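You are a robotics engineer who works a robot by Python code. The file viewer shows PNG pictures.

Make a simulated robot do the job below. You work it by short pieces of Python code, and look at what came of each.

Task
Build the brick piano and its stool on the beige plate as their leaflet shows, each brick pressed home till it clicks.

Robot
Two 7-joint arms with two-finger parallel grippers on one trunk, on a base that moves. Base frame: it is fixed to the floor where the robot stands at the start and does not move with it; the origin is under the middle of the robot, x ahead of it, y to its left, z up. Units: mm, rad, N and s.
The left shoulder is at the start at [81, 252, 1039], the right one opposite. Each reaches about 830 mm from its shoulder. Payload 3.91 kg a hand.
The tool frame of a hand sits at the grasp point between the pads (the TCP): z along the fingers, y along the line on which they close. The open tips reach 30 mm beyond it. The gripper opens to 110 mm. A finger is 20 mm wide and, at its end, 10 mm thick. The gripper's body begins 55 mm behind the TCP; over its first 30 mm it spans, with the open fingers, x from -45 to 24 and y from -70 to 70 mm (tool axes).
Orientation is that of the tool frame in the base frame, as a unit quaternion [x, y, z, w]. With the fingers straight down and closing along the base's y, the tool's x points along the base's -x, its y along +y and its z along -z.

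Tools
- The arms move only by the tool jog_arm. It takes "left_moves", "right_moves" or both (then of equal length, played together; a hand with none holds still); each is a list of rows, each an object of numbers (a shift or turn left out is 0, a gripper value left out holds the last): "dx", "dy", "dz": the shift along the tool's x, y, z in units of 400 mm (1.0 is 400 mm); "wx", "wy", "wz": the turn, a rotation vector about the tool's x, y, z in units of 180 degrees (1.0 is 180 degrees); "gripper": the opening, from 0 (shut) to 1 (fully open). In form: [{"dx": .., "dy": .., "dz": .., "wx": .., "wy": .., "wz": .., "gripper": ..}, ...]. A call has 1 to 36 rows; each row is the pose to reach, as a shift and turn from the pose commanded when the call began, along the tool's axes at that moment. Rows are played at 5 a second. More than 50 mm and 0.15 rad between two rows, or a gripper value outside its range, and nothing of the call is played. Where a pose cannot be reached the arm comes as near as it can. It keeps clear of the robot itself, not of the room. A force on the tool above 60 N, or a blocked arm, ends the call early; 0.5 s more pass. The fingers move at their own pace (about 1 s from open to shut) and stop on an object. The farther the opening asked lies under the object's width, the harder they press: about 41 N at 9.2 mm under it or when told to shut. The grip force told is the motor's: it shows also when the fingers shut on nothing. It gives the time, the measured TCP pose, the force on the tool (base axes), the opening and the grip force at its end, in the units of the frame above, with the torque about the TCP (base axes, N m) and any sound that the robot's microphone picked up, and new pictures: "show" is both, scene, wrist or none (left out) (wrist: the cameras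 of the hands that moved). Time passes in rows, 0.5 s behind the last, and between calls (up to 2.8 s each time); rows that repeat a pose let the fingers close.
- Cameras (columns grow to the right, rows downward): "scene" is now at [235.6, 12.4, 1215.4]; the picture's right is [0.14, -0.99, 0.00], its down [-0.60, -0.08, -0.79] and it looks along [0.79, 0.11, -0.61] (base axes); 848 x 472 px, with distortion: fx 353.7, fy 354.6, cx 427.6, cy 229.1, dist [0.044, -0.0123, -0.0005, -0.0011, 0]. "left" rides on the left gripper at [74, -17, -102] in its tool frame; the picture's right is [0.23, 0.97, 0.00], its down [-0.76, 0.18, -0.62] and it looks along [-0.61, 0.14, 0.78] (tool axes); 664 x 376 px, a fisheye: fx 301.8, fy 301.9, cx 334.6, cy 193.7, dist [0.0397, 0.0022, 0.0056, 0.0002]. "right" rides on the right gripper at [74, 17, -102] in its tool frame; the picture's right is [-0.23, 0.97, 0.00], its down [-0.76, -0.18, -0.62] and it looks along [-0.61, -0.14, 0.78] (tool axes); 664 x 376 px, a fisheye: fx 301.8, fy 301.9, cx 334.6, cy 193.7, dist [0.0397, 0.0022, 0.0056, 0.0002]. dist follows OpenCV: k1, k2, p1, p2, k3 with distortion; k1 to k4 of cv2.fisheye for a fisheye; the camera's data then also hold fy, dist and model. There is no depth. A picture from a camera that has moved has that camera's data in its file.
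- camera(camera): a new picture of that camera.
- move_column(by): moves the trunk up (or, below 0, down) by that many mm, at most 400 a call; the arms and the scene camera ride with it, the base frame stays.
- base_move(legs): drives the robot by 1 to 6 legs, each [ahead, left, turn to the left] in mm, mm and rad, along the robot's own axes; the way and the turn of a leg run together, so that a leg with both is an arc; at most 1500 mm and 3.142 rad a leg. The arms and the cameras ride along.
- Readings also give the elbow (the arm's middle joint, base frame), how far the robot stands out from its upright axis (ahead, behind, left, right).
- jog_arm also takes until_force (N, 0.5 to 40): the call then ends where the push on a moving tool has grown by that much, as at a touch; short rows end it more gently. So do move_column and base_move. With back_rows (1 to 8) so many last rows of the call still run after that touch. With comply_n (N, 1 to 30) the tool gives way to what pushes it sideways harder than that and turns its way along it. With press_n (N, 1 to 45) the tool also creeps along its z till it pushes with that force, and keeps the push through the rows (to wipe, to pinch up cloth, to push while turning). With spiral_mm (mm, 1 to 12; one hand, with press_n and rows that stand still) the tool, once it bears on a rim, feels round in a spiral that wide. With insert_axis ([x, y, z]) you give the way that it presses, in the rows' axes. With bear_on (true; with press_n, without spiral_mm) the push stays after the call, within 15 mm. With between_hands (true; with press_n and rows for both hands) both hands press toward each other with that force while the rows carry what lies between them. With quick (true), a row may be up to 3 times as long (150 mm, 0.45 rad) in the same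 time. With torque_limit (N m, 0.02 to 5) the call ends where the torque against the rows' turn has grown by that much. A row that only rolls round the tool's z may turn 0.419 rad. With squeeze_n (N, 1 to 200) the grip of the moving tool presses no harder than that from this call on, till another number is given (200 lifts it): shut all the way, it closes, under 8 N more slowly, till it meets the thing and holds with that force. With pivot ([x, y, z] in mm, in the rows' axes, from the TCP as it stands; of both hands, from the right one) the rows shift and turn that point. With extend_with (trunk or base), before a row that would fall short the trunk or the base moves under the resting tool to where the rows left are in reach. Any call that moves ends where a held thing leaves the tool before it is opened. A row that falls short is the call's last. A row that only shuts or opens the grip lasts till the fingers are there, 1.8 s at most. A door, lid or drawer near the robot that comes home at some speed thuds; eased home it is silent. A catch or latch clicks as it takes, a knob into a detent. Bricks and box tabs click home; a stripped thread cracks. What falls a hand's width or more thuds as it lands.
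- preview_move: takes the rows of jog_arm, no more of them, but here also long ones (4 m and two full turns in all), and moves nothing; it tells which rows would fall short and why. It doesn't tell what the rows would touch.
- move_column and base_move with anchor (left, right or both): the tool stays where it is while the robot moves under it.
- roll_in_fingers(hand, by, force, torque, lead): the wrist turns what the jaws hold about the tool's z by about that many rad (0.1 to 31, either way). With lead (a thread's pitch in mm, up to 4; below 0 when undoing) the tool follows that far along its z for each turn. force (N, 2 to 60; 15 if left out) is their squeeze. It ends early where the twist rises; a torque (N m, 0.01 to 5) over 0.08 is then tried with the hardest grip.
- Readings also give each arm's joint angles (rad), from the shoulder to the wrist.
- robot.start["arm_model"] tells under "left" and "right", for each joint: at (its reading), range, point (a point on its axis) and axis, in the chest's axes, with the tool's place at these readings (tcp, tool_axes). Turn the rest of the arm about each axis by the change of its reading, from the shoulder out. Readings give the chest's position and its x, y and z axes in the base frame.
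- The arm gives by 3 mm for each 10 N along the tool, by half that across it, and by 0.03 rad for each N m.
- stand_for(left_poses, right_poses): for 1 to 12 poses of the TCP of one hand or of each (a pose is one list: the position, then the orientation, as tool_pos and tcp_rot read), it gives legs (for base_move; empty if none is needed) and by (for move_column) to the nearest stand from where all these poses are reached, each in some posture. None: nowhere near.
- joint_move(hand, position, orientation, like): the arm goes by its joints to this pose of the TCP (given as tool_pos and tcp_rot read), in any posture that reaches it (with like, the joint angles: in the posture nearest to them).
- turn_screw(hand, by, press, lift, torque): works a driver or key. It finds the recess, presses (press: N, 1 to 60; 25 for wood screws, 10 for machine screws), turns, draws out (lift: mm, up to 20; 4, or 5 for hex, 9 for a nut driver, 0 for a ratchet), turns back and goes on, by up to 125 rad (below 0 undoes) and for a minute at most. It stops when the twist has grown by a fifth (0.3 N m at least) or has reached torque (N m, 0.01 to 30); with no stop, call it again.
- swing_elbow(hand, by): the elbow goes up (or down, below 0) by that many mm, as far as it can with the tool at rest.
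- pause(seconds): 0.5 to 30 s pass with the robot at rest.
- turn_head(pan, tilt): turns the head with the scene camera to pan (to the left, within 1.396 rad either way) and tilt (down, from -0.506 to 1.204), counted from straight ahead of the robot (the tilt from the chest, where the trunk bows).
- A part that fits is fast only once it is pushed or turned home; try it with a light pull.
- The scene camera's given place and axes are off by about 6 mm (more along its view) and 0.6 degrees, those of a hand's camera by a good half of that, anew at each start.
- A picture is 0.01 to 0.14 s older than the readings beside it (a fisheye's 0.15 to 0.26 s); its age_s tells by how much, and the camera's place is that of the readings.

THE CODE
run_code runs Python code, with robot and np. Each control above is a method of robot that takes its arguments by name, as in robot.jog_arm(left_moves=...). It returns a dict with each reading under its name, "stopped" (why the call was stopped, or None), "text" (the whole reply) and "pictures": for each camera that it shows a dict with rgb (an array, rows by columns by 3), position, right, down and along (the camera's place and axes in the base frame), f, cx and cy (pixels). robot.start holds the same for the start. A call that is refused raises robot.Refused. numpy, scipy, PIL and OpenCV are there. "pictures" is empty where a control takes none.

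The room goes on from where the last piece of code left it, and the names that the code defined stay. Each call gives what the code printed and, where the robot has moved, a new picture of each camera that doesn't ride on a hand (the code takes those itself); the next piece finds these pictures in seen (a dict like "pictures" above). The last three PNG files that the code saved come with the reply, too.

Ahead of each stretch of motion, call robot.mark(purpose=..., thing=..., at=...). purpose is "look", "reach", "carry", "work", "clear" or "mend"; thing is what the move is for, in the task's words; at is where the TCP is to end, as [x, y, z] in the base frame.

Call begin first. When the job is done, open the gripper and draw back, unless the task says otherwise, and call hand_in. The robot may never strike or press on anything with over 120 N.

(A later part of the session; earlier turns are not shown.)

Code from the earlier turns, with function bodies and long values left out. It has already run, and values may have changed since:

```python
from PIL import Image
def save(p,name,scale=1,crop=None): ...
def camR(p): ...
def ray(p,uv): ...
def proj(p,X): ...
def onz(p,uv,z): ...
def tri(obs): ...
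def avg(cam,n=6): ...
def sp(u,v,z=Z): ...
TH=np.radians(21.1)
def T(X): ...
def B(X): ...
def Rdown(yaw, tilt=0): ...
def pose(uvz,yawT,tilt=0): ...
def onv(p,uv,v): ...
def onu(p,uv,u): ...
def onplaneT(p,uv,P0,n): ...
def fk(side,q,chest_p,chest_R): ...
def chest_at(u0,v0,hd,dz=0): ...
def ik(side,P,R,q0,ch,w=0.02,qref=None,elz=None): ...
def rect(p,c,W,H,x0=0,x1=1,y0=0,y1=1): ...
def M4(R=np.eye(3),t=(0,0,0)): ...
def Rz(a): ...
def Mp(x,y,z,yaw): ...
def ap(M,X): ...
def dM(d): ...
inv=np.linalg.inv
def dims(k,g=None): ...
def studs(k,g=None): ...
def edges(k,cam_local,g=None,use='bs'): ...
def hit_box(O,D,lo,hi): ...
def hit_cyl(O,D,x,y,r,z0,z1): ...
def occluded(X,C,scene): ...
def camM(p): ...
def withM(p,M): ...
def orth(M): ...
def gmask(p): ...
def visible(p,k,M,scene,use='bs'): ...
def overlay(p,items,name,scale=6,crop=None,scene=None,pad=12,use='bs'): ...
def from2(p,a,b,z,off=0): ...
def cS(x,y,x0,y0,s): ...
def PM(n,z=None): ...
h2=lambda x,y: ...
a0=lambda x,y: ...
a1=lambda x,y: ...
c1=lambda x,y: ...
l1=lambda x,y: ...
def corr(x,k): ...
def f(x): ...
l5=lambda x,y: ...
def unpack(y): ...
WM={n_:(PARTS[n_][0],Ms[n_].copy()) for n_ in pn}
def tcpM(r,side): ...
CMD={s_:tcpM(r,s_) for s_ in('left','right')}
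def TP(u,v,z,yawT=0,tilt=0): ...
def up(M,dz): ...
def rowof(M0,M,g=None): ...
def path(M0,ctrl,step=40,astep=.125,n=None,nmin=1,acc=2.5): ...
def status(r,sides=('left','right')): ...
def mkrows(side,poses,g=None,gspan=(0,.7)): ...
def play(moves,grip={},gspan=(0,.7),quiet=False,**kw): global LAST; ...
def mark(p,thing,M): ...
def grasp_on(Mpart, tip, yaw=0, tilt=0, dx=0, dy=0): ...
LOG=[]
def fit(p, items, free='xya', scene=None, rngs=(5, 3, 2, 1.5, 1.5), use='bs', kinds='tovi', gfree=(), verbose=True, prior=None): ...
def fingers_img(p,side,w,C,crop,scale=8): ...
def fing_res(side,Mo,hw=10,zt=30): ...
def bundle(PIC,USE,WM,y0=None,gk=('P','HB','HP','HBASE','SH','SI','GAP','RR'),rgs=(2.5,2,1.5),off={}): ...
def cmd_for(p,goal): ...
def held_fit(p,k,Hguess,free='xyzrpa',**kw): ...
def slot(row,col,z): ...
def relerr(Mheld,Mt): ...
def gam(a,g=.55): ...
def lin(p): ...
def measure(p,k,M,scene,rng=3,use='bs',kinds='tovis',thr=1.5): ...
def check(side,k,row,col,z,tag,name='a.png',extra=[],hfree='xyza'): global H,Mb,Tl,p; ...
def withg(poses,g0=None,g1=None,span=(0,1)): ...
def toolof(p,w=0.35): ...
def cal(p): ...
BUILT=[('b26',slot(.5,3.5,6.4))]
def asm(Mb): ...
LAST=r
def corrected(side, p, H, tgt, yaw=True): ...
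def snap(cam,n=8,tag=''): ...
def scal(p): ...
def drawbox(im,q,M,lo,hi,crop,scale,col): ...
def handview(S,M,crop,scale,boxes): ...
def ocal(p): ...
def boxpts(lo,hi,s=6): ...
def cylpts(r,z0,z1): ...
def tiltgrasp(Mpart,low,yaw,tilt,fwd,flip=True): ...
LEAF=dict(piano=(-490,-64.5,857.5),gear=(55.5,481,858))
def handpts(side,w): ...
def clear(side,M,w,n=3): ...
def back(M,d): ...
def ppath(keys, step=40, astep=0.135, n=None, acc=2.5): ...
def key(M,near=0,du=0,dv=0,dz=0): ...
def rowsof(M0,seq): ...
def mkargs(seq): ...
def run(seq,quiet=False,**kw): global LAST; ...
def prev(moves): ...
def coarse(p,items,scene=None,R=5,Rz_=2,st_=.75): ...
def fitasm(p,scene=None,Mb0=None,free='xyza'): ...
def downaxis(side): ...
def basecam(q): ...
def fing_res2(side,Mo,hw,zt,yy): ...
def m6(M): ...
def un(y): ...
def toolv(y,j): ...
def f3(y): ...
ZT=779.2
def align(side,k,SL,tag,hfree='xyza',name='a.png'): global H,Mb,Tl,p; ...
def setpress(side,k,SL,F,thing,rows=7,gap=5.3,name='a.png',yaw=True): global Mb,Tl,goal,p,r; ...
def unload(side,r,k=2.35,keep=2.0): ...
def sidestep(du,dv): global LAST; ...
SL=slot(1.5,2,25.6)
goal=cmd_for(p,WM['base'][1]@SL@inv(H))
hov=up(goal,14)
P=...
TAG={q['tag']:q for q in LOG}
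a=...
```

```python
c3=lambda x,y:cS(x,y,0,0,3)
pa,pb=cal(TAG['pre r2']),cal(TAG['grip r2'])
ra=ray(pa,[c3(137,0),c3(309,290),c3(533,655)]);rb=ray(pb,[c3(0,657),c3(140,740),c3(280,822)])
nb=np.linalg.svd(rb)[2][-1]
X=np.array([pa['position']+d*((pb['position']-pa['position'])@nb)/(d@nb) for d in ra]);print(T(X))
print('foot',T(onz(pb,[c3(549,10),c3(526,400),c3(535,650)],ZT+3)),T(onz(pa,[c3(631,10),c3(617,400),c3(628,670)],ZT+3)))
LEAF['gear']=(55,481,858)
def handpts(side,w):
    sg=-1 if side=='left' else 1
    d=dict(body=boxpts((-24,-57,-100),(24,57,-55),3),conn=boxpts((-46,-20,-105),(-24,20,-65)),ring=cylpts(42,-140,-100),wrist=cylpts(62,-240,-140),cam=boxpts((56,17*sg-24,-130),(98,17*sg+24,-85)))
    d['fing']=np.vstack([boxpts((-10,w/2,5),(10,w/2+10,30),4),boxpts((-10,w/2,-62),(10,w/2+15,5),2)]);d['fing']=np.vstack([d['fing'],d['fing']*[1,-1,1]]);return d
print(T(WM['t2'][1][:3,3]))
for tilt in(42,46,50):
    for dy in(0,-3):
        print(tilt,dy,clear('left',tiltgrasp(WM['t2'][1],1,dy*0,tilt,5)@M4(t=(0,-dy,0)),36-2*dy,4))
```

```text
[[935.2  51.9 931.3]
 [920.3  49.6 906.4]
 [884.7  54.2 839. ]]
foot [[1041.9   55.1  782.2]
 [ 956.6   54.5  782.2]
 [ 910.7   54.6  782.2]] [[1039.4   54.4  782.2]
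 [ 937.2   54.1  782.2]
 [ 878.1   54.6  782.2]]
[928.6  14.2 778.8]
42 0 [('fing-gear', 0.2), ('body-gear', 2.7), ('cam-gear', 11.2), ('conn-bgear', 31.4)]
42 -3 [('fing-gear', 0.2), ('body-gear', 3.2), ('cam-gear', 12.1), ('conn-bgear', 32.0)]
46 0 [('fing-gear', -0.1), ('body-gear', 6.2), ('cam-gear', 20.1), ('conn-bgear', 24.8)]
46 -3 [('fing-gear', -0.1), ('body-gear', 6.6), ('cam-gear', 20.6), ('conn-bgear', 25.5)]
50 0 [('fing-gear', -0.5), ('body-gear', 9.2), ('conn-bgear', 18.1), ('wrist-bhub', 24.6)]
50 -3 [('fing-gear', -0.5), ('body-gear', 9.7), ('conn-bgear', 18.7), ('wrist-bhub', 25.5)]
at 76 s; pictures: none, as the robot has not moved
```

```python
WM['t2']=('t2',Mp(*B([928,13.8,0])[:2],ZT,TH+np.radians(-9.3)))
def t2grasp(Mt,w=62,low=.9):
    c=T(Mt[:3,3]);vmax=T(ap(Mt,[(7.75,15.75,0),(-7.75,15.75,0)]))[:,1].max()
    return tiltgrasp(Mp(*B([c[0],vmax+2-w/2,0])[:2],Mt[2,3],TH),low,0,40,6.7)
g6=t2grasp(WM['t2'][1]);print(key(g6,180),clear('left',g6,62,5))
pre6=back(g6,42);print(clear('left',pre6,62))
U=unload('left',LAST,k=2.0,keep=2)
PL=ppath([key(U,90),key(U,90,dz=80),[740,-60,925,150,0,20],key(back(g6,130),180),key(pre6,180)],step=38,astep=.13)
for M in PL: print(T(M[:3,3]),clear('left',M,64,2))
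M=WM['t6'][1].copy();M[2,3]=ZT;g7=grasp_on(M,1.0);h7=up(g7,28)
PR=ppath([key(CMD['right']),key(h7,dz=45),key(h7)],n=7);print(clear('right',g7,110))
prev({'left':[U]+PL+[g6],'right':[CMD['right']]*8+PR})
```

```text
[np.float64(915.4163717094038), np.float64(1.5954071469583369), np.float64(809.5092093904348), np.float64(180.0), np.float64(-1.7520554789389366e-16), np.float64(39.99999999999999)] [('fing-gear', 7.4), ('body-gear', 8.9), ('body-piano', 12.4), ('cam-gear', 17.1), ('fing-piano', 20.1)]
[('fing-gear', 7.4), ('fing-piano', 20.1), ('body-gear', 48.3)]
[ 668.9 -226.   850.2] [('fing-peg', 92.8), ('fing-yel', 93.0)]
[ 672.1 -218.5  878.5] [('fing-yel', 97.7), ('fing-peg', 97.8)]
[ 680.1 -199.9  902.1] [('fing-yel', 100.0), ('fing-peg', 110.1)]
[ 688.2 -180.8  912.7] [('fing-yel', 97.5), ('fing-peg', 124.7)]
[ 696.4 -161.8  918. ] [('fing-yel', 94.1), ('fing-peg', 140.8)]
[ 704.5 -142.8  920.2] [('fing-yel', 90.6), ('fing-piano', 152.0)]
[ 713.1 -124.   921.2] [('fing-yel', 88.1), ('fing-piano', 146.6)]
[ 722.4 -105.7  921.8] [('fing-yel', 87.9), ('fing-bgear', 137.9)]
[732.7 -87.9 922. ] [('fing-yel', 90.4), ('fing-bgear', 123.2)]
[744.2 -70.8 921.7] [('fing-yel', 97.0), ('fing-bgear', 110.7)]
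[757.2 -54.7 920.9] [('fing-bgear', 100.5), ('fing-bhub', 103.8)]
[772.1 -39.8 919.2] [('fing-bhub', 91.9), ('fing-bgear', 92.6)]
[789.7 -26.7 916.3] [('fing-bhub', 83.7), ('fing-bgear', 86.5)]
[812.6 -14.3 907.9] [('fing-piano', 74.6), ('fing-gear', 75.7)]
[841.8  -4.1 888.6] [('fing-gear', 40.5), ('fing-piano', 41.6)]
[868.7   0.6 863.7] [('fing-gear', 12.5), ('fing-piano', 23.1)]
[883.6   1.5 847.3] [('fing-gear', 7.5), ('fing-piano', 19.3)]
[888.4   1.6 841.7] [('fing-gear', 6.4), ('fing-piano', 19.1)]
[('fing-peg', 35.4), ('body-peg', 44.4), ('conn-peg', 51.2)]
20 rows; every row is in reach
at 76 s; pictures: scene
```

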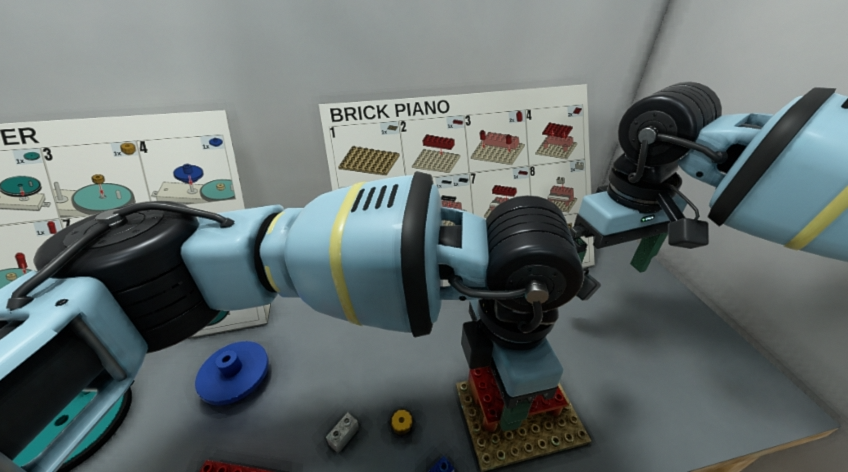

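```python
mark('clear','second red 3x4 plate (step 4)',up(U,60))
r=run({'left':[(U,None),(U,0.66)]})
pre6=M4(t=B([0,-5,0]))@back(g6,42)
PL=ppath([key(U,90),key(U,90,dz=80),[740,-60,925,150,0,20],key(back(g6,130),180,dv=-5),key(pre6,180)],step=36,astep=.13)
mark('reach','white 1x6 tile (step 5); left hand to the black 1x2 tile',g7)
r=run({'left':withg(PL,.66,.56,(.2,.6))+[(pre6,None)]*2,'right':[(CMD['right'],None)]*9+withg(PR)})
pL=snap('left',8,'pre t2');pR=snap('right',8,'hover t6');save(pL,'l.png',2);save(pR,'r.png',2)
```

```text
t 77.0 stopped: None
left T [ 669.4 -227.1  835. ] vs cmd [ 0.9 -0.3 -0.4] [0.11, -0.06, 0.19] F [-0.2 -0.  -0.6] tq [-0.02, -0.01, -0.04] w 72.5 gf 0.0 elbow [ 737.   73. 1007.] q [2.06, 0.17, -1.49, 1.7, -1.66, 1.65, 0.31]
  >> left joints allow a turn about the tool's z of: [3.316, -2.793]
  stands out [671.0, 316.0, 332.0, 447.0] chest [313.8, 54.6, 1047.7]
t 81.0 stopped: None
left T [889.8  -3.1 842.2] vs cmd [1.4 0.3 0.5] [0.18, 0.27, 0.17] F [-0.1 -0.4  0.1] tq [0.03, 0.01, 0.01] w 61.6 gf 0.1 elbow [ 724.  302. 1018.] q [2.08, 0.87, -1.63, 2.02, -2.38, 1.48, 1.59]
right T [ 768.8 -320.1  837.7] vs cmd [-1.   1.8 -0.5] [0.36, -0.0, 0.54] F [ 0.5  0.5 -0.8] tq [0.02, 0.0, 0.0] w 109.9 gf 0.1 elbow [ 515. -491. 1025.] q [2.11, 0.32, -1.53, 1.38, -1.62, 1.59, -2.7]
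  >> left joints allow a turn about the tool's z of: [5.061, -1.92]
  >> right joints allow a turn about the tool's z of: [5.76, -0.175]
  stands out [636.0, 316.0, 551.0, 397.0] chest [312.8, 54.4, 1047.2]
at 81 s; pictures: scene, l.png, r.png
```

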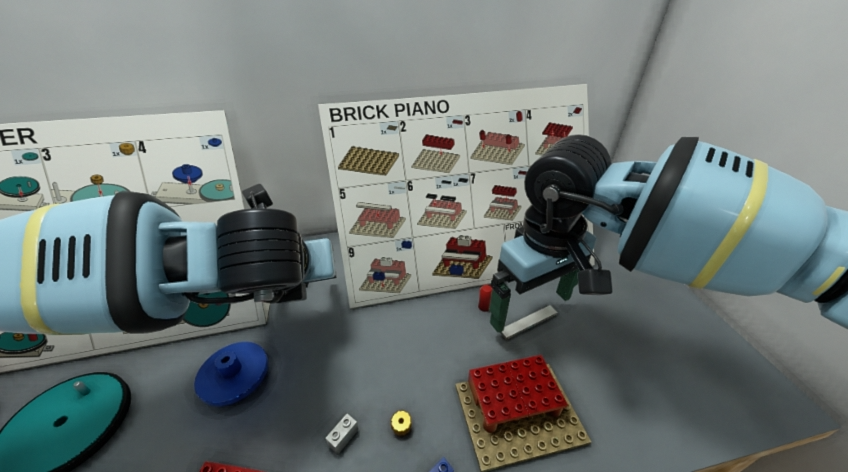

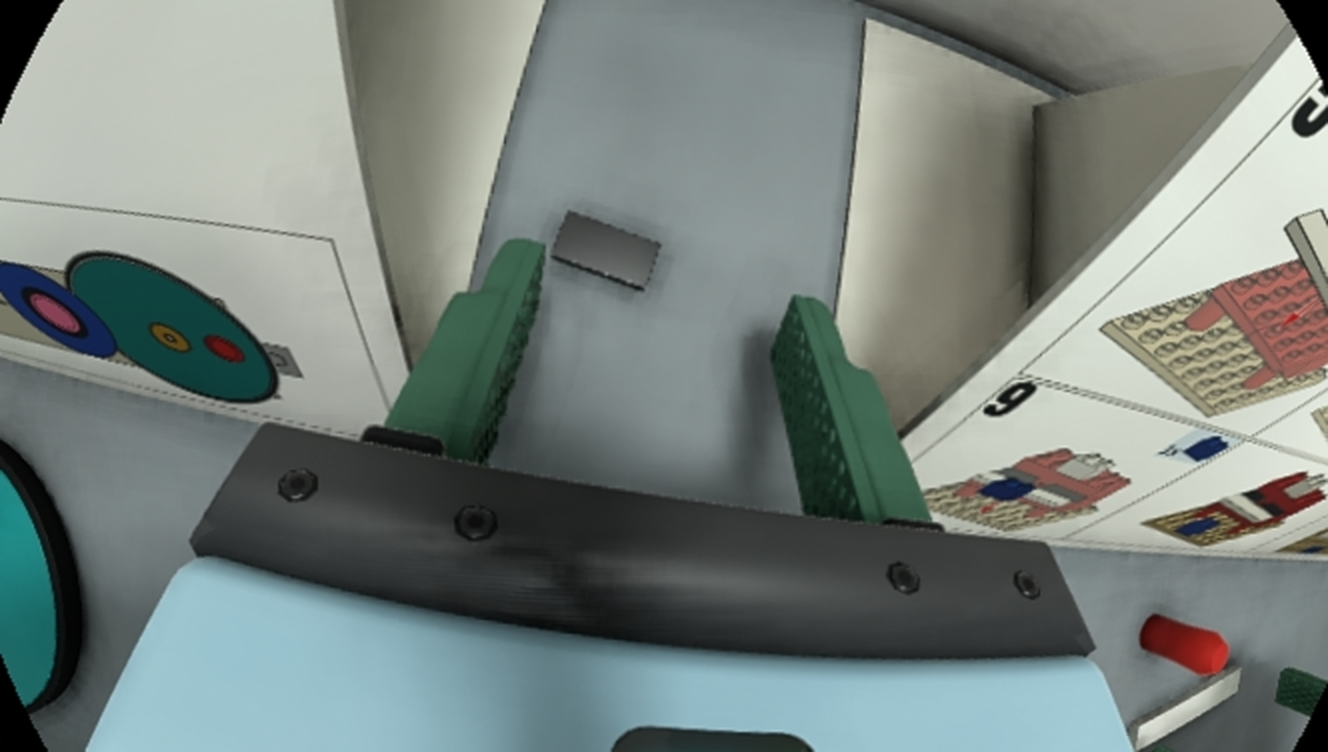

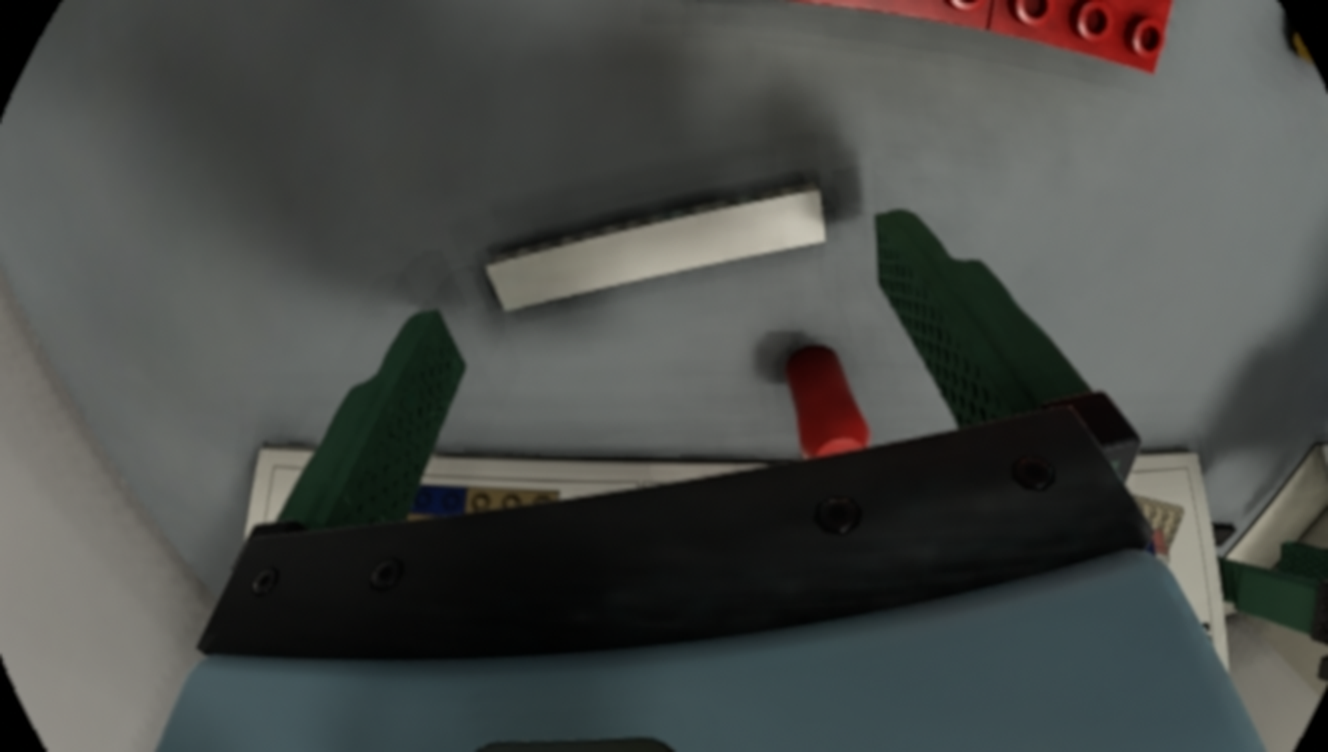

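```python
p=pR;pc=cal(p)
M=WM['t6'][1].copy();M[2,3]=ZT;M=coarse(pc,[('t6',M)],R=5,Rz_=0)
Ma=fit(pc,[('t6',M)],'xyza',rngs=(3,2,1.5,1.5),kinds='t');print(T(Ma[:3,3]))
Mc=fit(pc,[('t6',Ma)],'xyza',rngs=(2,1.5,1.5),kinds='t',gfree=('GAP',));print(T(Mc[:3,3]))
Mb=fitasm(p)
M=Ma.copy();M[2,3]=(Ma[2,3]+Mb[2,3]+ZT)/3;Mt6=fit(pc,[('t6',M)],'xya',rngs=(2,1.5,1.5),kinds='t');print(T(Mt6[:3,3]))
overlay(pc,[('t6',Mt6)]+asm(Mb),'a.png',6)
```

```text
fit d [-1.06, 0.3, 0.21] [0.0, 0.0, 0.22] n 116 med 0.08 {}
[ 769.5 -322.7  779.4]
fit d [-0.14, 0.04, 0.31] [0.0, 0.0, -0.0] n 117 med 0.06 {'GAP': 0.31}
[ 769.4 -322.7  779.7]
fit d [-0.34, 0.32, 0.36] [0.0, 0.0, 0.28] n 78 med 0.14 {}
 base at [ 652.8 -253.8  781.6] -0.27
fit d [-0.29, 0.06, 0.0] [0.0, 0.0, 0.0] n 115 med 0.14 {}
[ 769.2 -322.7  780.1]
at 81 s; pictures: a.png
```

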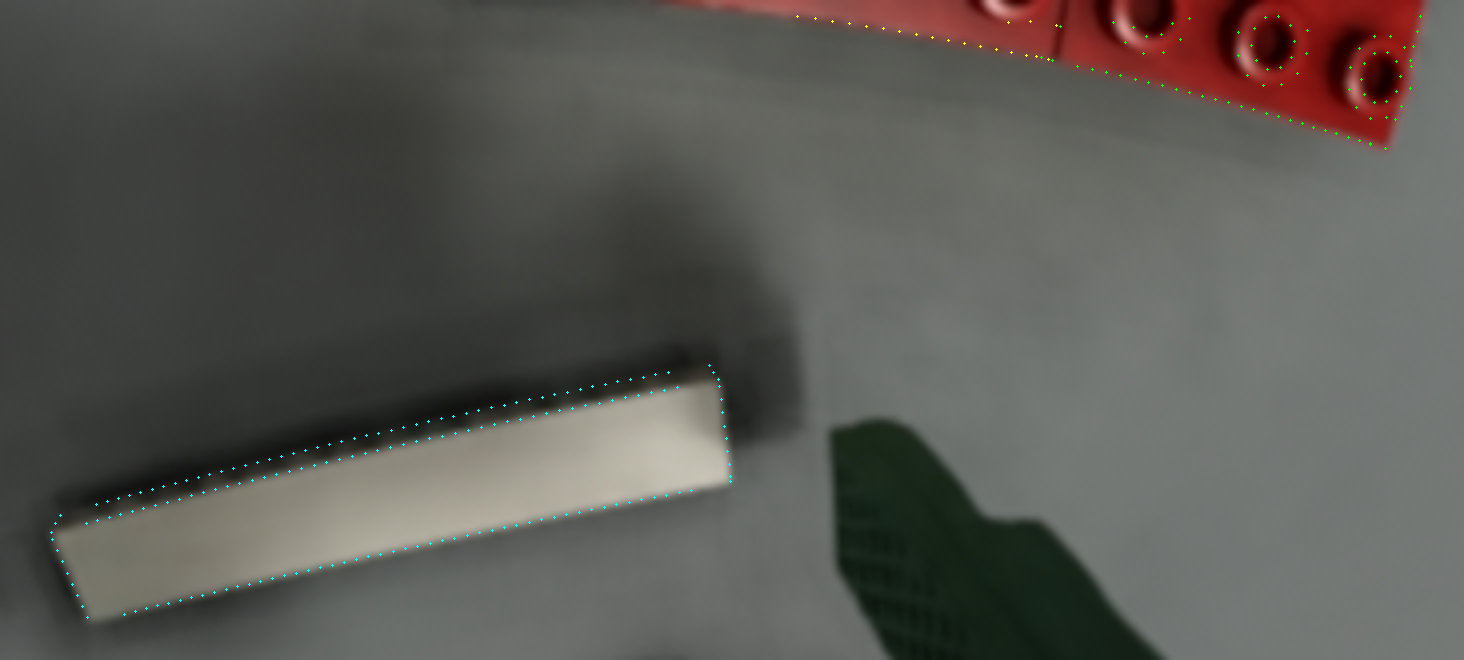

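```python
g7=cmd_for(p,grasp_on(Mc,1.0))
r=run({'right':withg(path(CMD['right'],[up(g7,10),g7],step=11))+[(g7,None),(g7,0)]})
p=snap('right',8,'grip t6');Tl=toolof(p)
H=held_fit(p,'t6',inv(Tl)@Mc,'xyza',rngs=(4,3,2,1.5,1.5),kinds='t');held_fit(p,'t6',H,'xyza',rngs=(2,1.5,1.5),kinds='t',gfree=('GAP',));held_fit(p,'t6',H,'xyzrpa',rngs=(2,1.5,1.5),kinds='t')
overlay(cal(p),[('t6',Tl@H)],'b.png',6,pad=20)
assert 93<r['right_width']<97
SL=slot(3,3.5,32.0)
goal=cmd_for(p,WM['base'][1]@SL@inv(H));hov=up(goal,11);print(key(goal))
P=ppath([key(CMD['right']),key(CMD['right'],dz=85),key(goal,dz=55,du=10),key(hov)],step=32)
print([T(M[:3,3]).round().tolist() for M in P])
mark('carry','white 1x6 tile (step 5)',goal)
r=run({'right':withg(P)+[(hov,None)]*2})
Hg=H.copy();E=align('right','t6',SL,'hover t6 place',hfree=None);held_fit(p,'t6',H,'xyza',rngs=(2,1.5,1.5),kinds='t');held_fit(p,'t6',H,'xya',rngs=(2,1.5,1.5),kinds='t')
```

```text
t 83.4 stopped: None
right T [ 769.6 -322.7  809.7] vs cmd [ 0.2 -0.1 -1.2] [0.28, -0.13, 0.43] F [-0.6 -0.3 -0.6] tq [0.01, 0.01, 0.01] w 95.0 gf 41.0 elbow [ 511. -494. 1010.] q [2.07, 0.32, -1.55, 1.37, -1.66, 1.55, -2.72]
  >> right joints allow a turn about the tool's z of: [5.76, -0.175]
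  stands out [636.0, 316.0, 551.0, 396.0] chest [312.8, 54.4, 1047.2]
fit d [1.0, 0.65, -0.96] [0.0, 0.0, -0.06] n 103 med 0.08 {}
 held [-0.87, -0.21, 32.04] [0.07, -0.01, 0.11]
fit d [-0.0, -0.0, 0.01] [0.0, 0.0, -0.0] n 104 med 0.08 {'GAP': 0.25}
 held [-0.86, -0.21, 32.03] [0.07, -0.01, 0.11]
fit d [0.66, 0.3, -1.03] [-0.26, -0.86, -0.14] n 106 med 0.08 {}
 held [-1.52, 0.09, 33.07] [0.33, -0.87, 0.24]
[np.float64(643.9783179180099), np.float64(-250.9130361499225), np.float64(843.5377578830219), np.float64(-0.3493682895500285), np.float64(117.83407192813095), np.float64(0.14016369726839908)]
[[769.0, -322.0, 824.0], [766.0, -320.0, 849.0], [754.0, -313.0, 877.0], [732.0, -299.0, 894.0], [705.0, -283.0, 897.0], [678.0, -267.0, 893.0], [654.0, -254.0, 877.0], [646.0, -251.0, 861.0], [644.0, -251.0, 855.0]]
t 85.9 stopped: None
right T [ 645.7 -249.2  854.6] vs cmd [1.7 1.8 0.1] [0.22, 0.07, -0.12] F [-0.  -0.1  0. ] tq [-0.02, -0.02, -0.01] w 95.0 gf 40.9 elbow [ 498. -518. 1030.] q [2.14, 0.42, -1.52, 1.94, -1.58, 1.62, -1.98]
  >> right joints allow a turn about the tool's z of: [4.887, -0.873]
  stands out [621.0, 316.0, 552.0, 418.0] chest [314.4, 54.4, 1046.4]
fit d [0.0, -0.14, 0.25] [0.0, 0.0, -0.17] n 741 med 0.26 {}
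 base at [ 652.3 -252.3  779.5] -0.72
fit d [-0.09, 0.04, 0.05] [0.28, 0.13, 0.09] n 733 med 0.25 {}
 held vs slot [0.55, 1.54, 10.82] [-0.09, 0.05, 0.3]
 held vs slot [0.54, 1.72, 10.75] [-0.36, -0.08, 0.21]
fit d [0.17, -0.07, -0.22] [0.0, 0.0, -0.0] n 104 med 0.09 {}
 held [-1.04, -0.27, 32.26] [0.07, -0.01, 0.11]
fit d [0.04, -0.09, 0.0] [0.0, 0.0, -0.0] n 102 med 0.11 {}
 held [-0.91, -0.3, 32.04] [0.07, -0.01, 0.11]
at 86 s; pictures: scene, b.png, a.png
```

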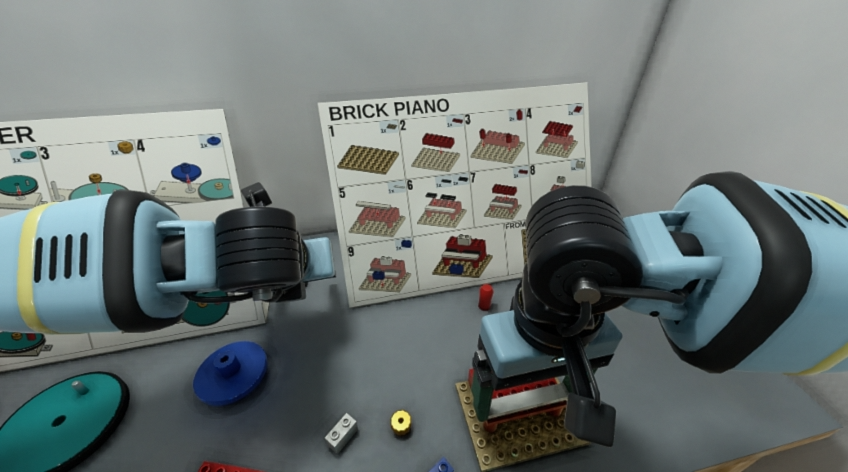

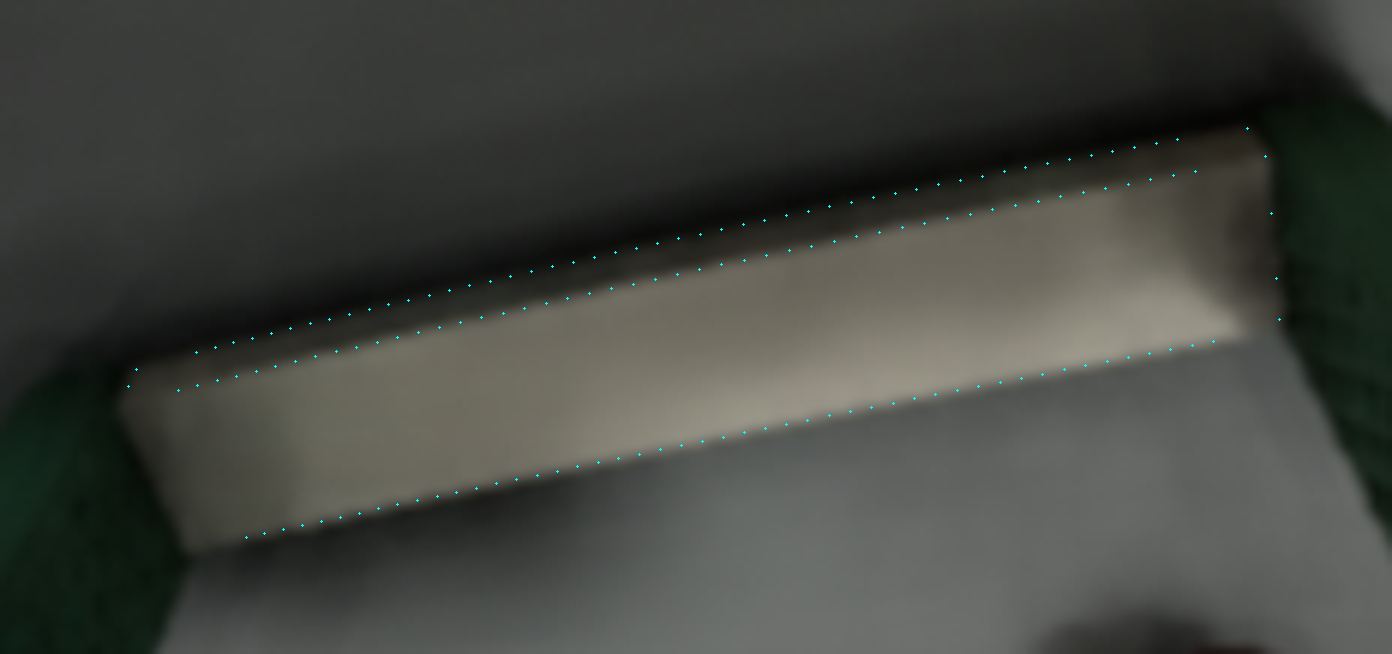

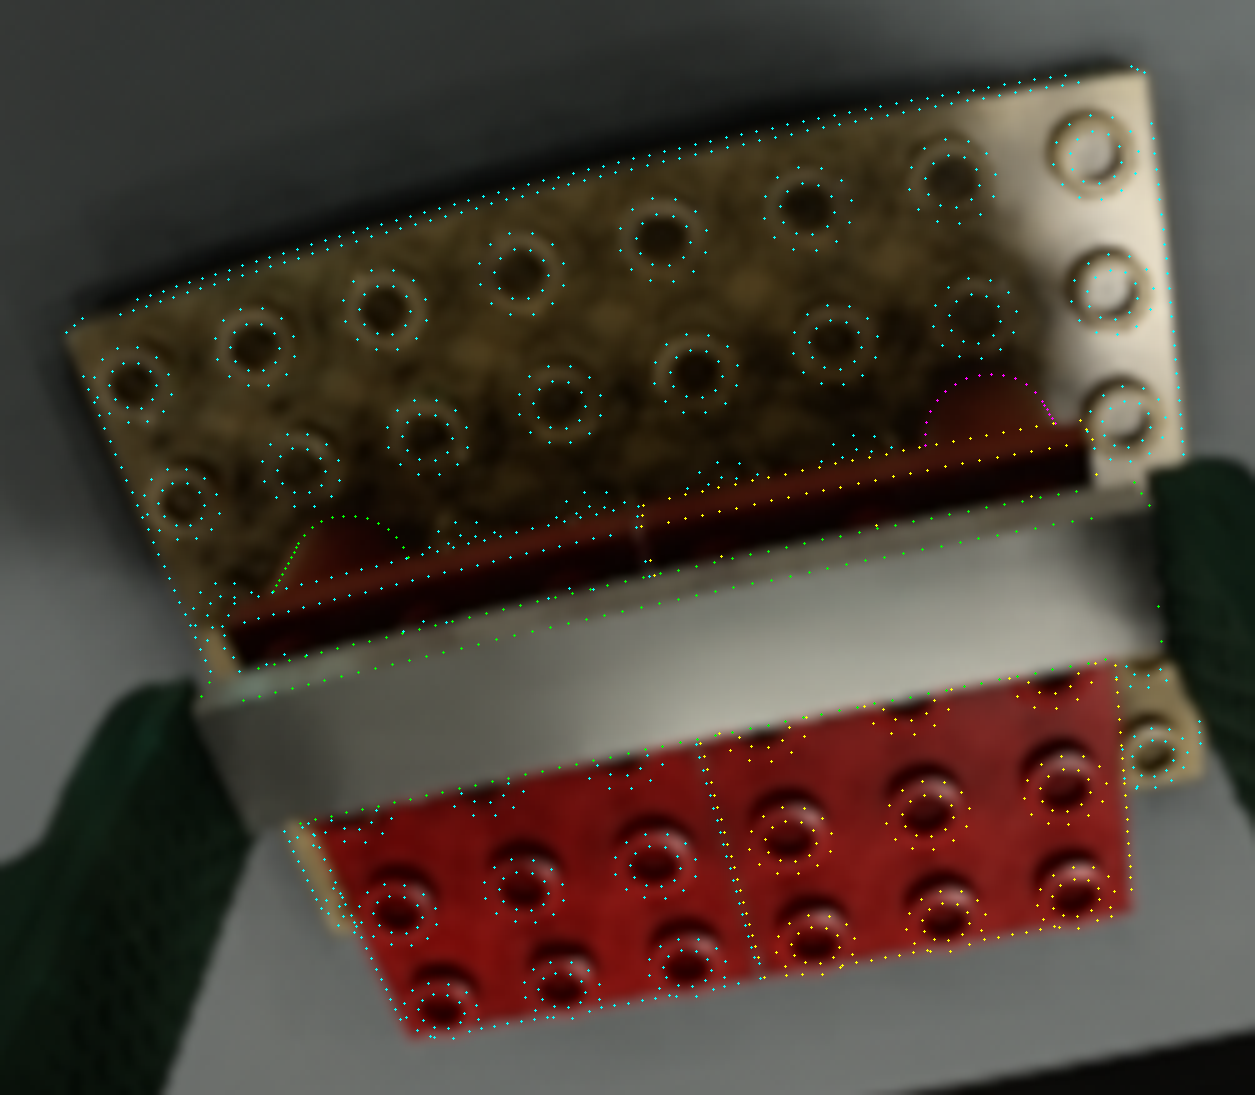

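```python
def nomask(p):
    q=dict(p);q['_m']=np.zeros(p['rgb'].shape[:2],bool);return q
for q in (LOG[-2],LOG[-1]):
    H1=held_fit(nomask(q),'t6',H,'xyza',rngs=(3,2,1.5,1.5),kinds='t');held_fit(nomask(q),'t6',H,'xyza',rngs=(3,2,1.5,1.5),kinds='t',gfree=('GAP',))
save(gam(overlay(cal(nomask(p)),[('t6',Tl@H1)],None,6,pad=15),.7),'a.png')
```

```text
fit d [0.03, 0.04, -0.06] [0.0, 0.0, 0.0] n 116 med 0.09 {}
 held [-0.9, -0.17, 32.1] [0.07, -0.01, 0.1]
fit d [0.05, 0.03, -0.09] [0.0, 0.0, 0.0] n 117 med 0.09 {'GAP': 0.24}
 held [-0.92, -0.17, 32.13] [0.07, -0.01, 0.1]
fit d [0.12, -0.09, -0.14] [0.0, 0.0, -0.0] n 116 med 0.11 {}
 held [-0.99, -0.3, 32.18] [0.07, -0.01, 0.11]
fit d [0.06, -0.07, -0.02] [0.0, 0.0, -0.01] n 117 med 0.09 {'GAP': 0.28}
 held [-0.92, -0.28, 32.06] [0.07, -0.01, 0.11]
at 86 s; pictures: a.png
```

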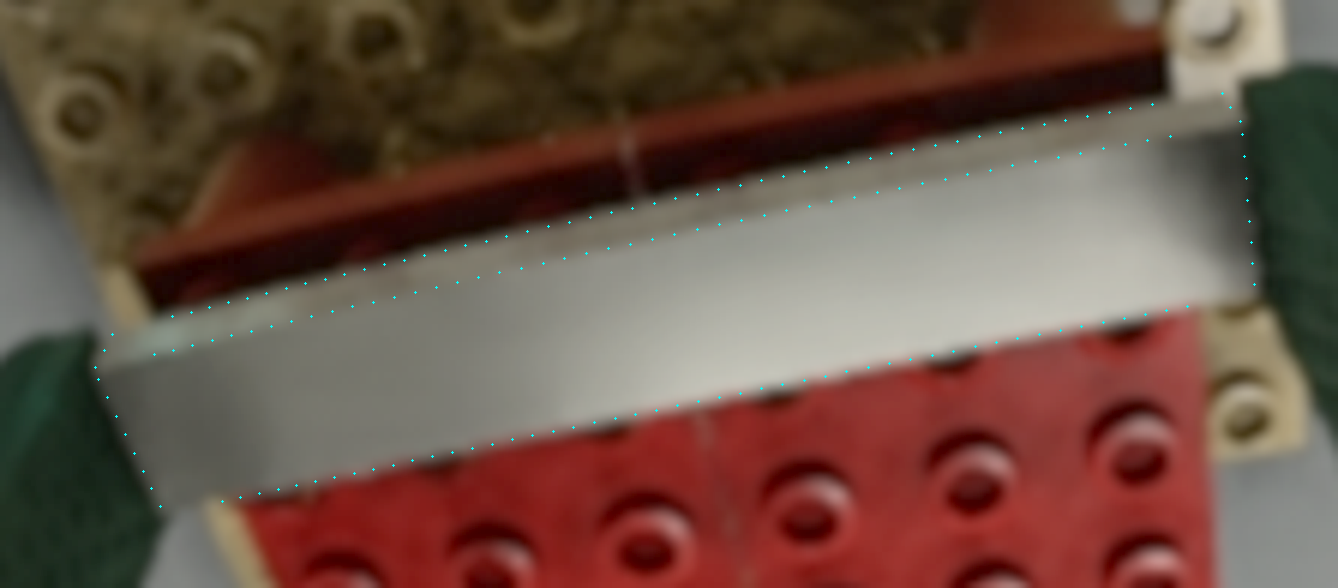

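```python
H[:3,3]=(-0.55,-0.3,31.45);H=held_fit(p,'t6',H,'xa',rngs=(2,1.5,1.5),kinds='t');relerr(Tl@H,Mb@SL)
r=setpress('right','t6',SL,28,'white 1x6 tile (step 5)')
```

```text
fit d [0.03, 0.0, 0.0] [0.0, 0.0, 0.0] n 100 med 0.14 {}
 held [-0.58, -0.3, 31.45] [0.07, -0.01, 0.11]
 held vs slot [0.26, 1.45, 11.41] [-0.09, 0.05, 0.3]
t 88.2 stopped: None
right T [ 643.5 -251.2  841.4] vs cmd [-0.2  1.1 -7. ] [0.41, -0.36, 0.06] F [-3.  -2.5 28. ] tq [-0.08, 0.09, 0.02] w 95.0 gf 41.3 elbow [ 492. -520. 1023.] q [2.11, 0.42, -1.53, 1.94, -1.61, 1.61, -1.97]
  >> right joints allow a turn about the tool's z of: [5.061, -0.873]
  >> heard: click
  stands out [620.0, 317.0, 551.0, 420.0] chest [313.3, 54.5, 1046.7]
fit d [0.61, 0.08, -0.81] [0.0, 0.0, -0.09] n 158 med 0.11 {}
 held [-1.19, -0.22, 32.26] [0.07, -0.01, 0.19]
fit d [-0.05, -0.36, 0.45] [0.0, 0.0, -0.01] n 761 med 0.26 {}
 base at [ 652.9 -251.8  779.9] -0.72
 held vs slot [0.8, -0.19, -1.05] [-0.11, -0.1, -0.14]
at 88 s; pictures: scene, a.png
```

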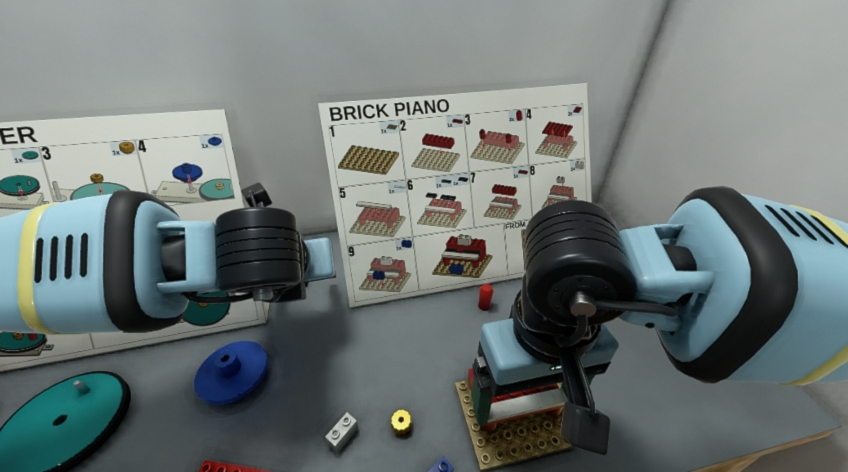

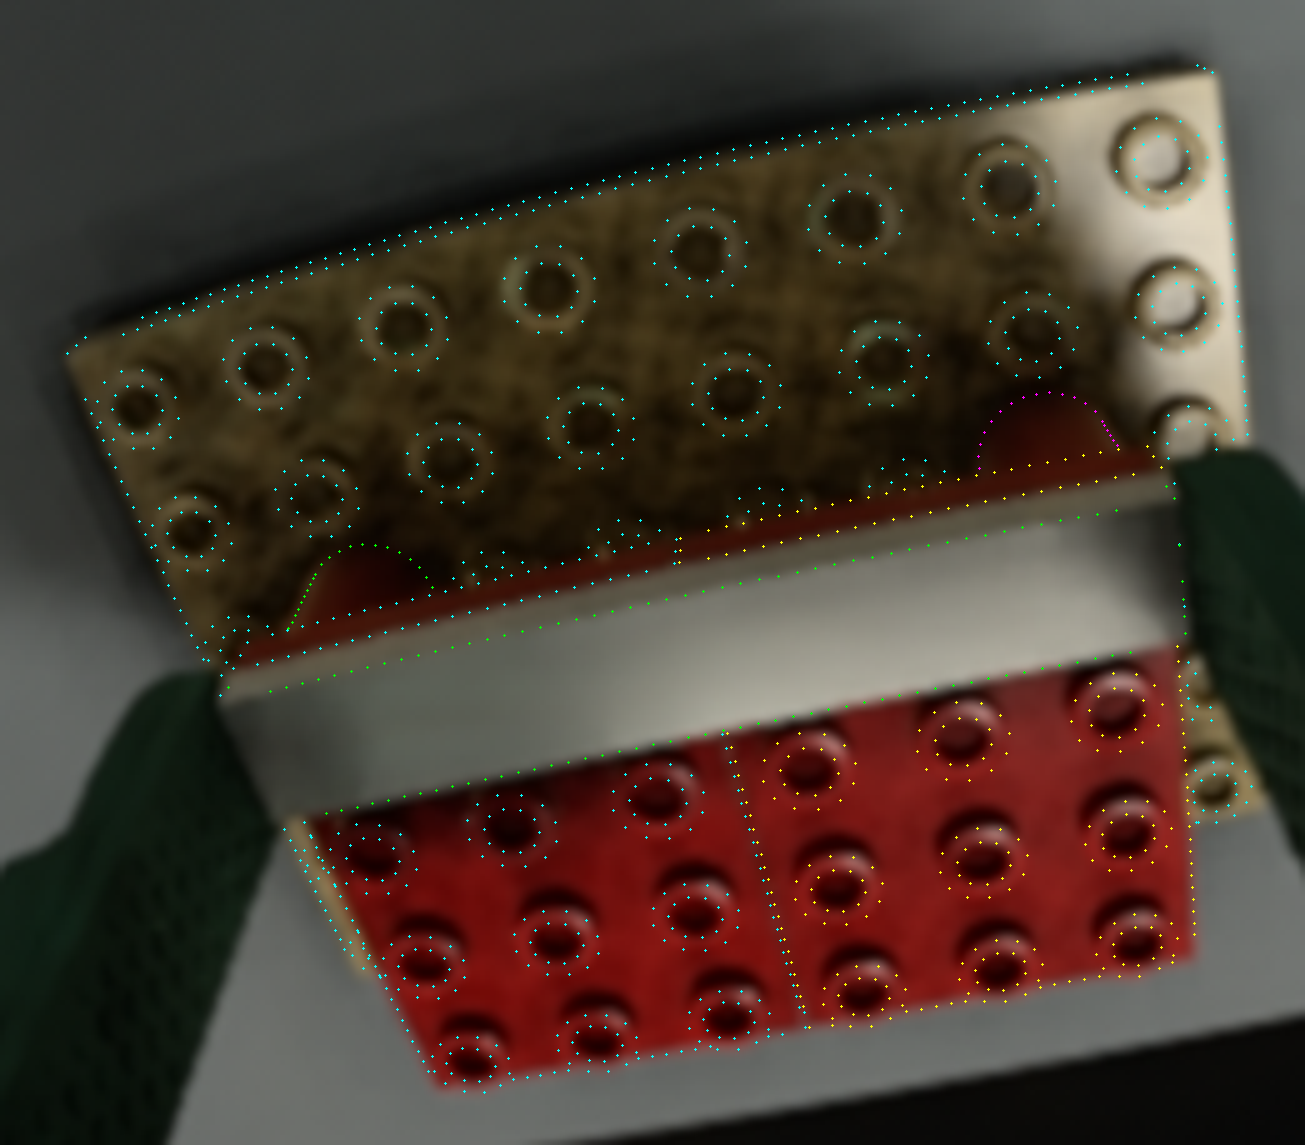

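```python
BUILT.append(('t6',slot(3,3.5,32.0)))
U=unload('right',LAST,k=2.3,keep=2)
PR=ppath([key(U),key(U,dz=60),[730,-425,895,0,0,0]],step=38)
mark('clear','white 1x6 tile (step 5)',PR[-1])
r=run({'right':[(U,None),(U,1.0)]+withg(PR,1.0,.42,(.4,1))+[(PR[-1],None)]});status(r,['left'])
p=snap('left',8,'pre t2 b');pc=cal(p)
M=fit(pc,[('t2',coarse(pc,[WM['t2']],R=4,Rz_=0,st_=.5))],'xya',rngs=(2,1.5,1.5));print(T(M[:3,3]),np.degrees(np.arctan2(M[1,0],M[0,0])-TH));Mt2=M
fit(pc,[('t2',M)],'xyza',rngs=(2,1.5,1.5))
print('feet',T(onz(pc,[h2(546,3),h2(510,130),h2(474,275)],ZT+3)),T(onz(pc,[h2(865,25),h2(850,180),h2(837,300)],ZT+3)))
overlay(pc,[('t2',M)],'a.png',10,pad=25)
g6t=t2grasp(Mt2,61.6);print(key(g6t,180),clear('left',g6t,62,4))
```

```text
t 90.9 stopped: None
right T [ 731.8 -423.1  895.2] vs cmd [1.8 1.9 0.2] [0.15, -0.2, 0.23] F [ 0.  -0.4  0.4] tq [0.02, 0.02, -0.03] w 46.4 gf 0.0 elbow [ 455. -558. 1050.] q [2.19, 0.59, -1.47, 1.51, -1.56, 1.69, -2.58]
  >> right joints allow a turn about the tool's z of: [5.585, -0.349]
  stands out [635.0, 316.0, 552.0, 483.0] chest [313.5, 53.8, 1046.9]
t 90.9 stopped: None
left T [888.4  -3.3 842.7] vs cmd [-0.1  0.1  1. ] [0.18, 0.27, 0.17] F [0.4 0.  1.2] tq [-0.01, -0.02, 0.02] w 61.6 gf 0.0 elbow [ 726.  301. 1015.] q [2.09, 0.87, -1.63, 2.02, -2.37, 1.48, 1.59]
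  >> right joints allow a turn about the tool's z of: [5.585, -0.349]
  stands out [635.0, 316.0, 552.0, 483.0] chest [313.5, 53.8, 1046.9]
fit d [0.22, 0.19, 0.0] [0.0, 0.0, -0.07] n 75 med 0.24 {}
[926.7  14.  779.2] -9.371183191548175
fit d [-0.39, -0.11, 1.51] [0.0, 0.0, -0.09] n 76 med 0.18 {}
feet [[1014.8   53.7  782.2]
 [ 961.9   53.2  782.2]
 [ 911.6   53.5  782.2]] [[1041.5  -65.5  782.2]
 [ 971.5  -64.6  782.2]
 [ 927.   -65.   782.2]]
[np.float64(914.0882230565205), np.float64(2.0234920010174164), np.float64(809.5092093904348), np.float64(180.0), np.float64(-1.7520554789389366e-16), np.float64(39.99999999999999)] [('fing-gear', 7.0), ('body-gear', 10.0), ('body-piano', 13.5), ('cam-gear', 17.6)]
at 91 s; pictures: scene, a.png
```

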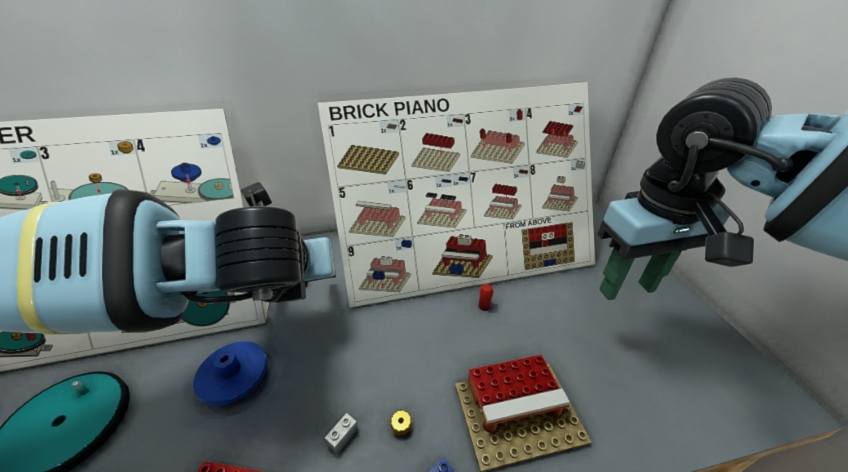

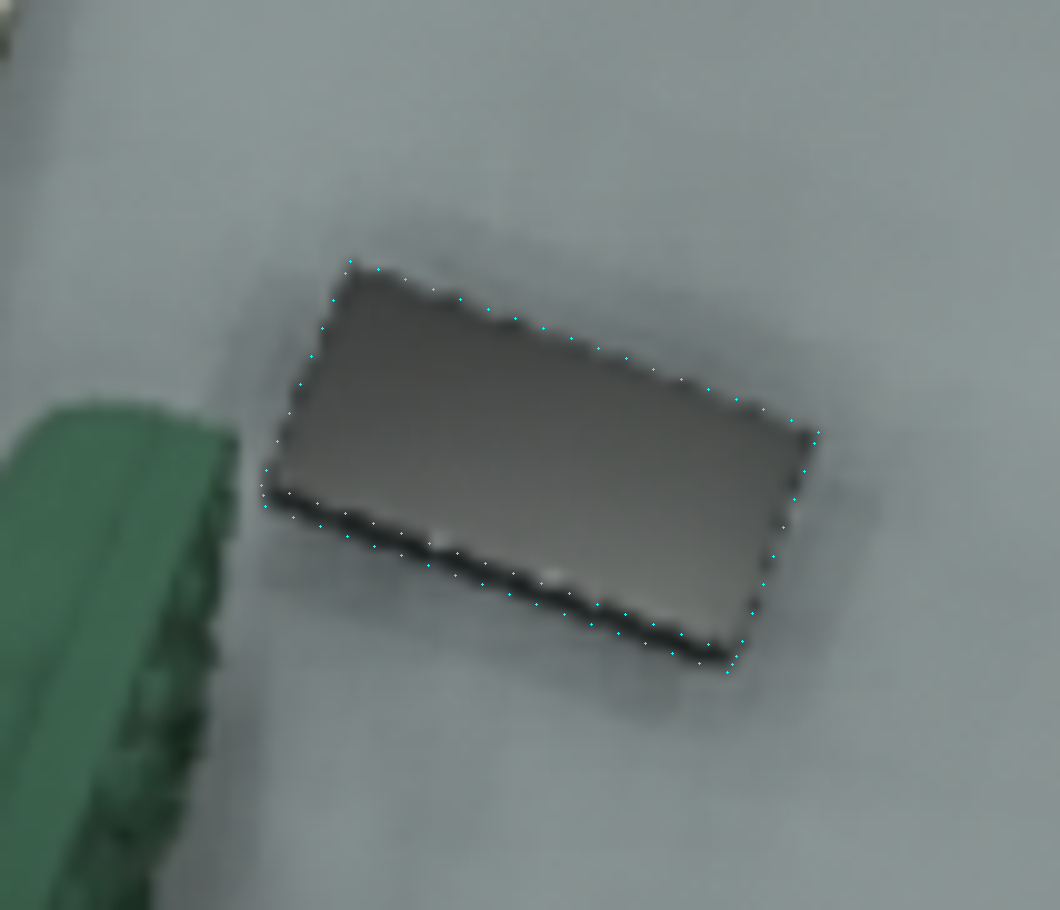

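```python
g6=cmd_for(p,g6t)
mark('reach','black 1x2 tile (step 6)',g6)
r=run({'left':withg(path(CMD['left'],[back(g6,20),g6],step=11))+[(g6,None)]*2})
print(r.get('left_mean force'))
p=snap('left',8,'at t2');pc=cal(p)
M=fit(pc,[('t2',coarse(pc,[('t2',Mt2)],R=3,Rz_=0,st_=.5))],'xya',rngs=(2,1.5,1.5));fit(pc,[('t2',M)],'xyza',rngs=(2,1.5,1.5));print(T(M[:3,3]),(inv(toolof(p))@M)[:3,3],(inv(g6t)@Mt2)[:3,3]);Mt2=M
overlay(pc,[('t2',M)],'a.png',6,pad=70)
```

```text
t 92.6 stopped: None
left T [914.2   1.4 810.6] vs cmd [ 0.5 -0.1  1.6] [0.2, 0.38, 0.23] F [ 0.8  0.7 -0.5] tq [0.0, 0.0, 0.02] w 61.6 gf 0.1 elbow [ 724.  298. 1006.] q [2.05, 0.86, -1.68, 1.92, -2.42, 1.38, 1.57]
  >> left joints allow a turn about the tool's z of: [4.887, -1.92]
  stands out [643.0, 316.0, 552.0, 483.0] chest [315.8, 54.1, 1045.7]
[0.18, 0.22, 0.38]
fit d [0.06, -0.46, 0.0] [0.0, 0.0, -0.18] n 73 med 0.21 {}
fit d [-0.02, -0.0, 0.12] [0.0, 0.0, -0.02] n 74 med 0.19 {}
[926.5  13.1 779.2] [ -9.7 -11.2  31. ] [ -9.8 -12.   31.3]
at 93 s; pictures: scene, a.png
```

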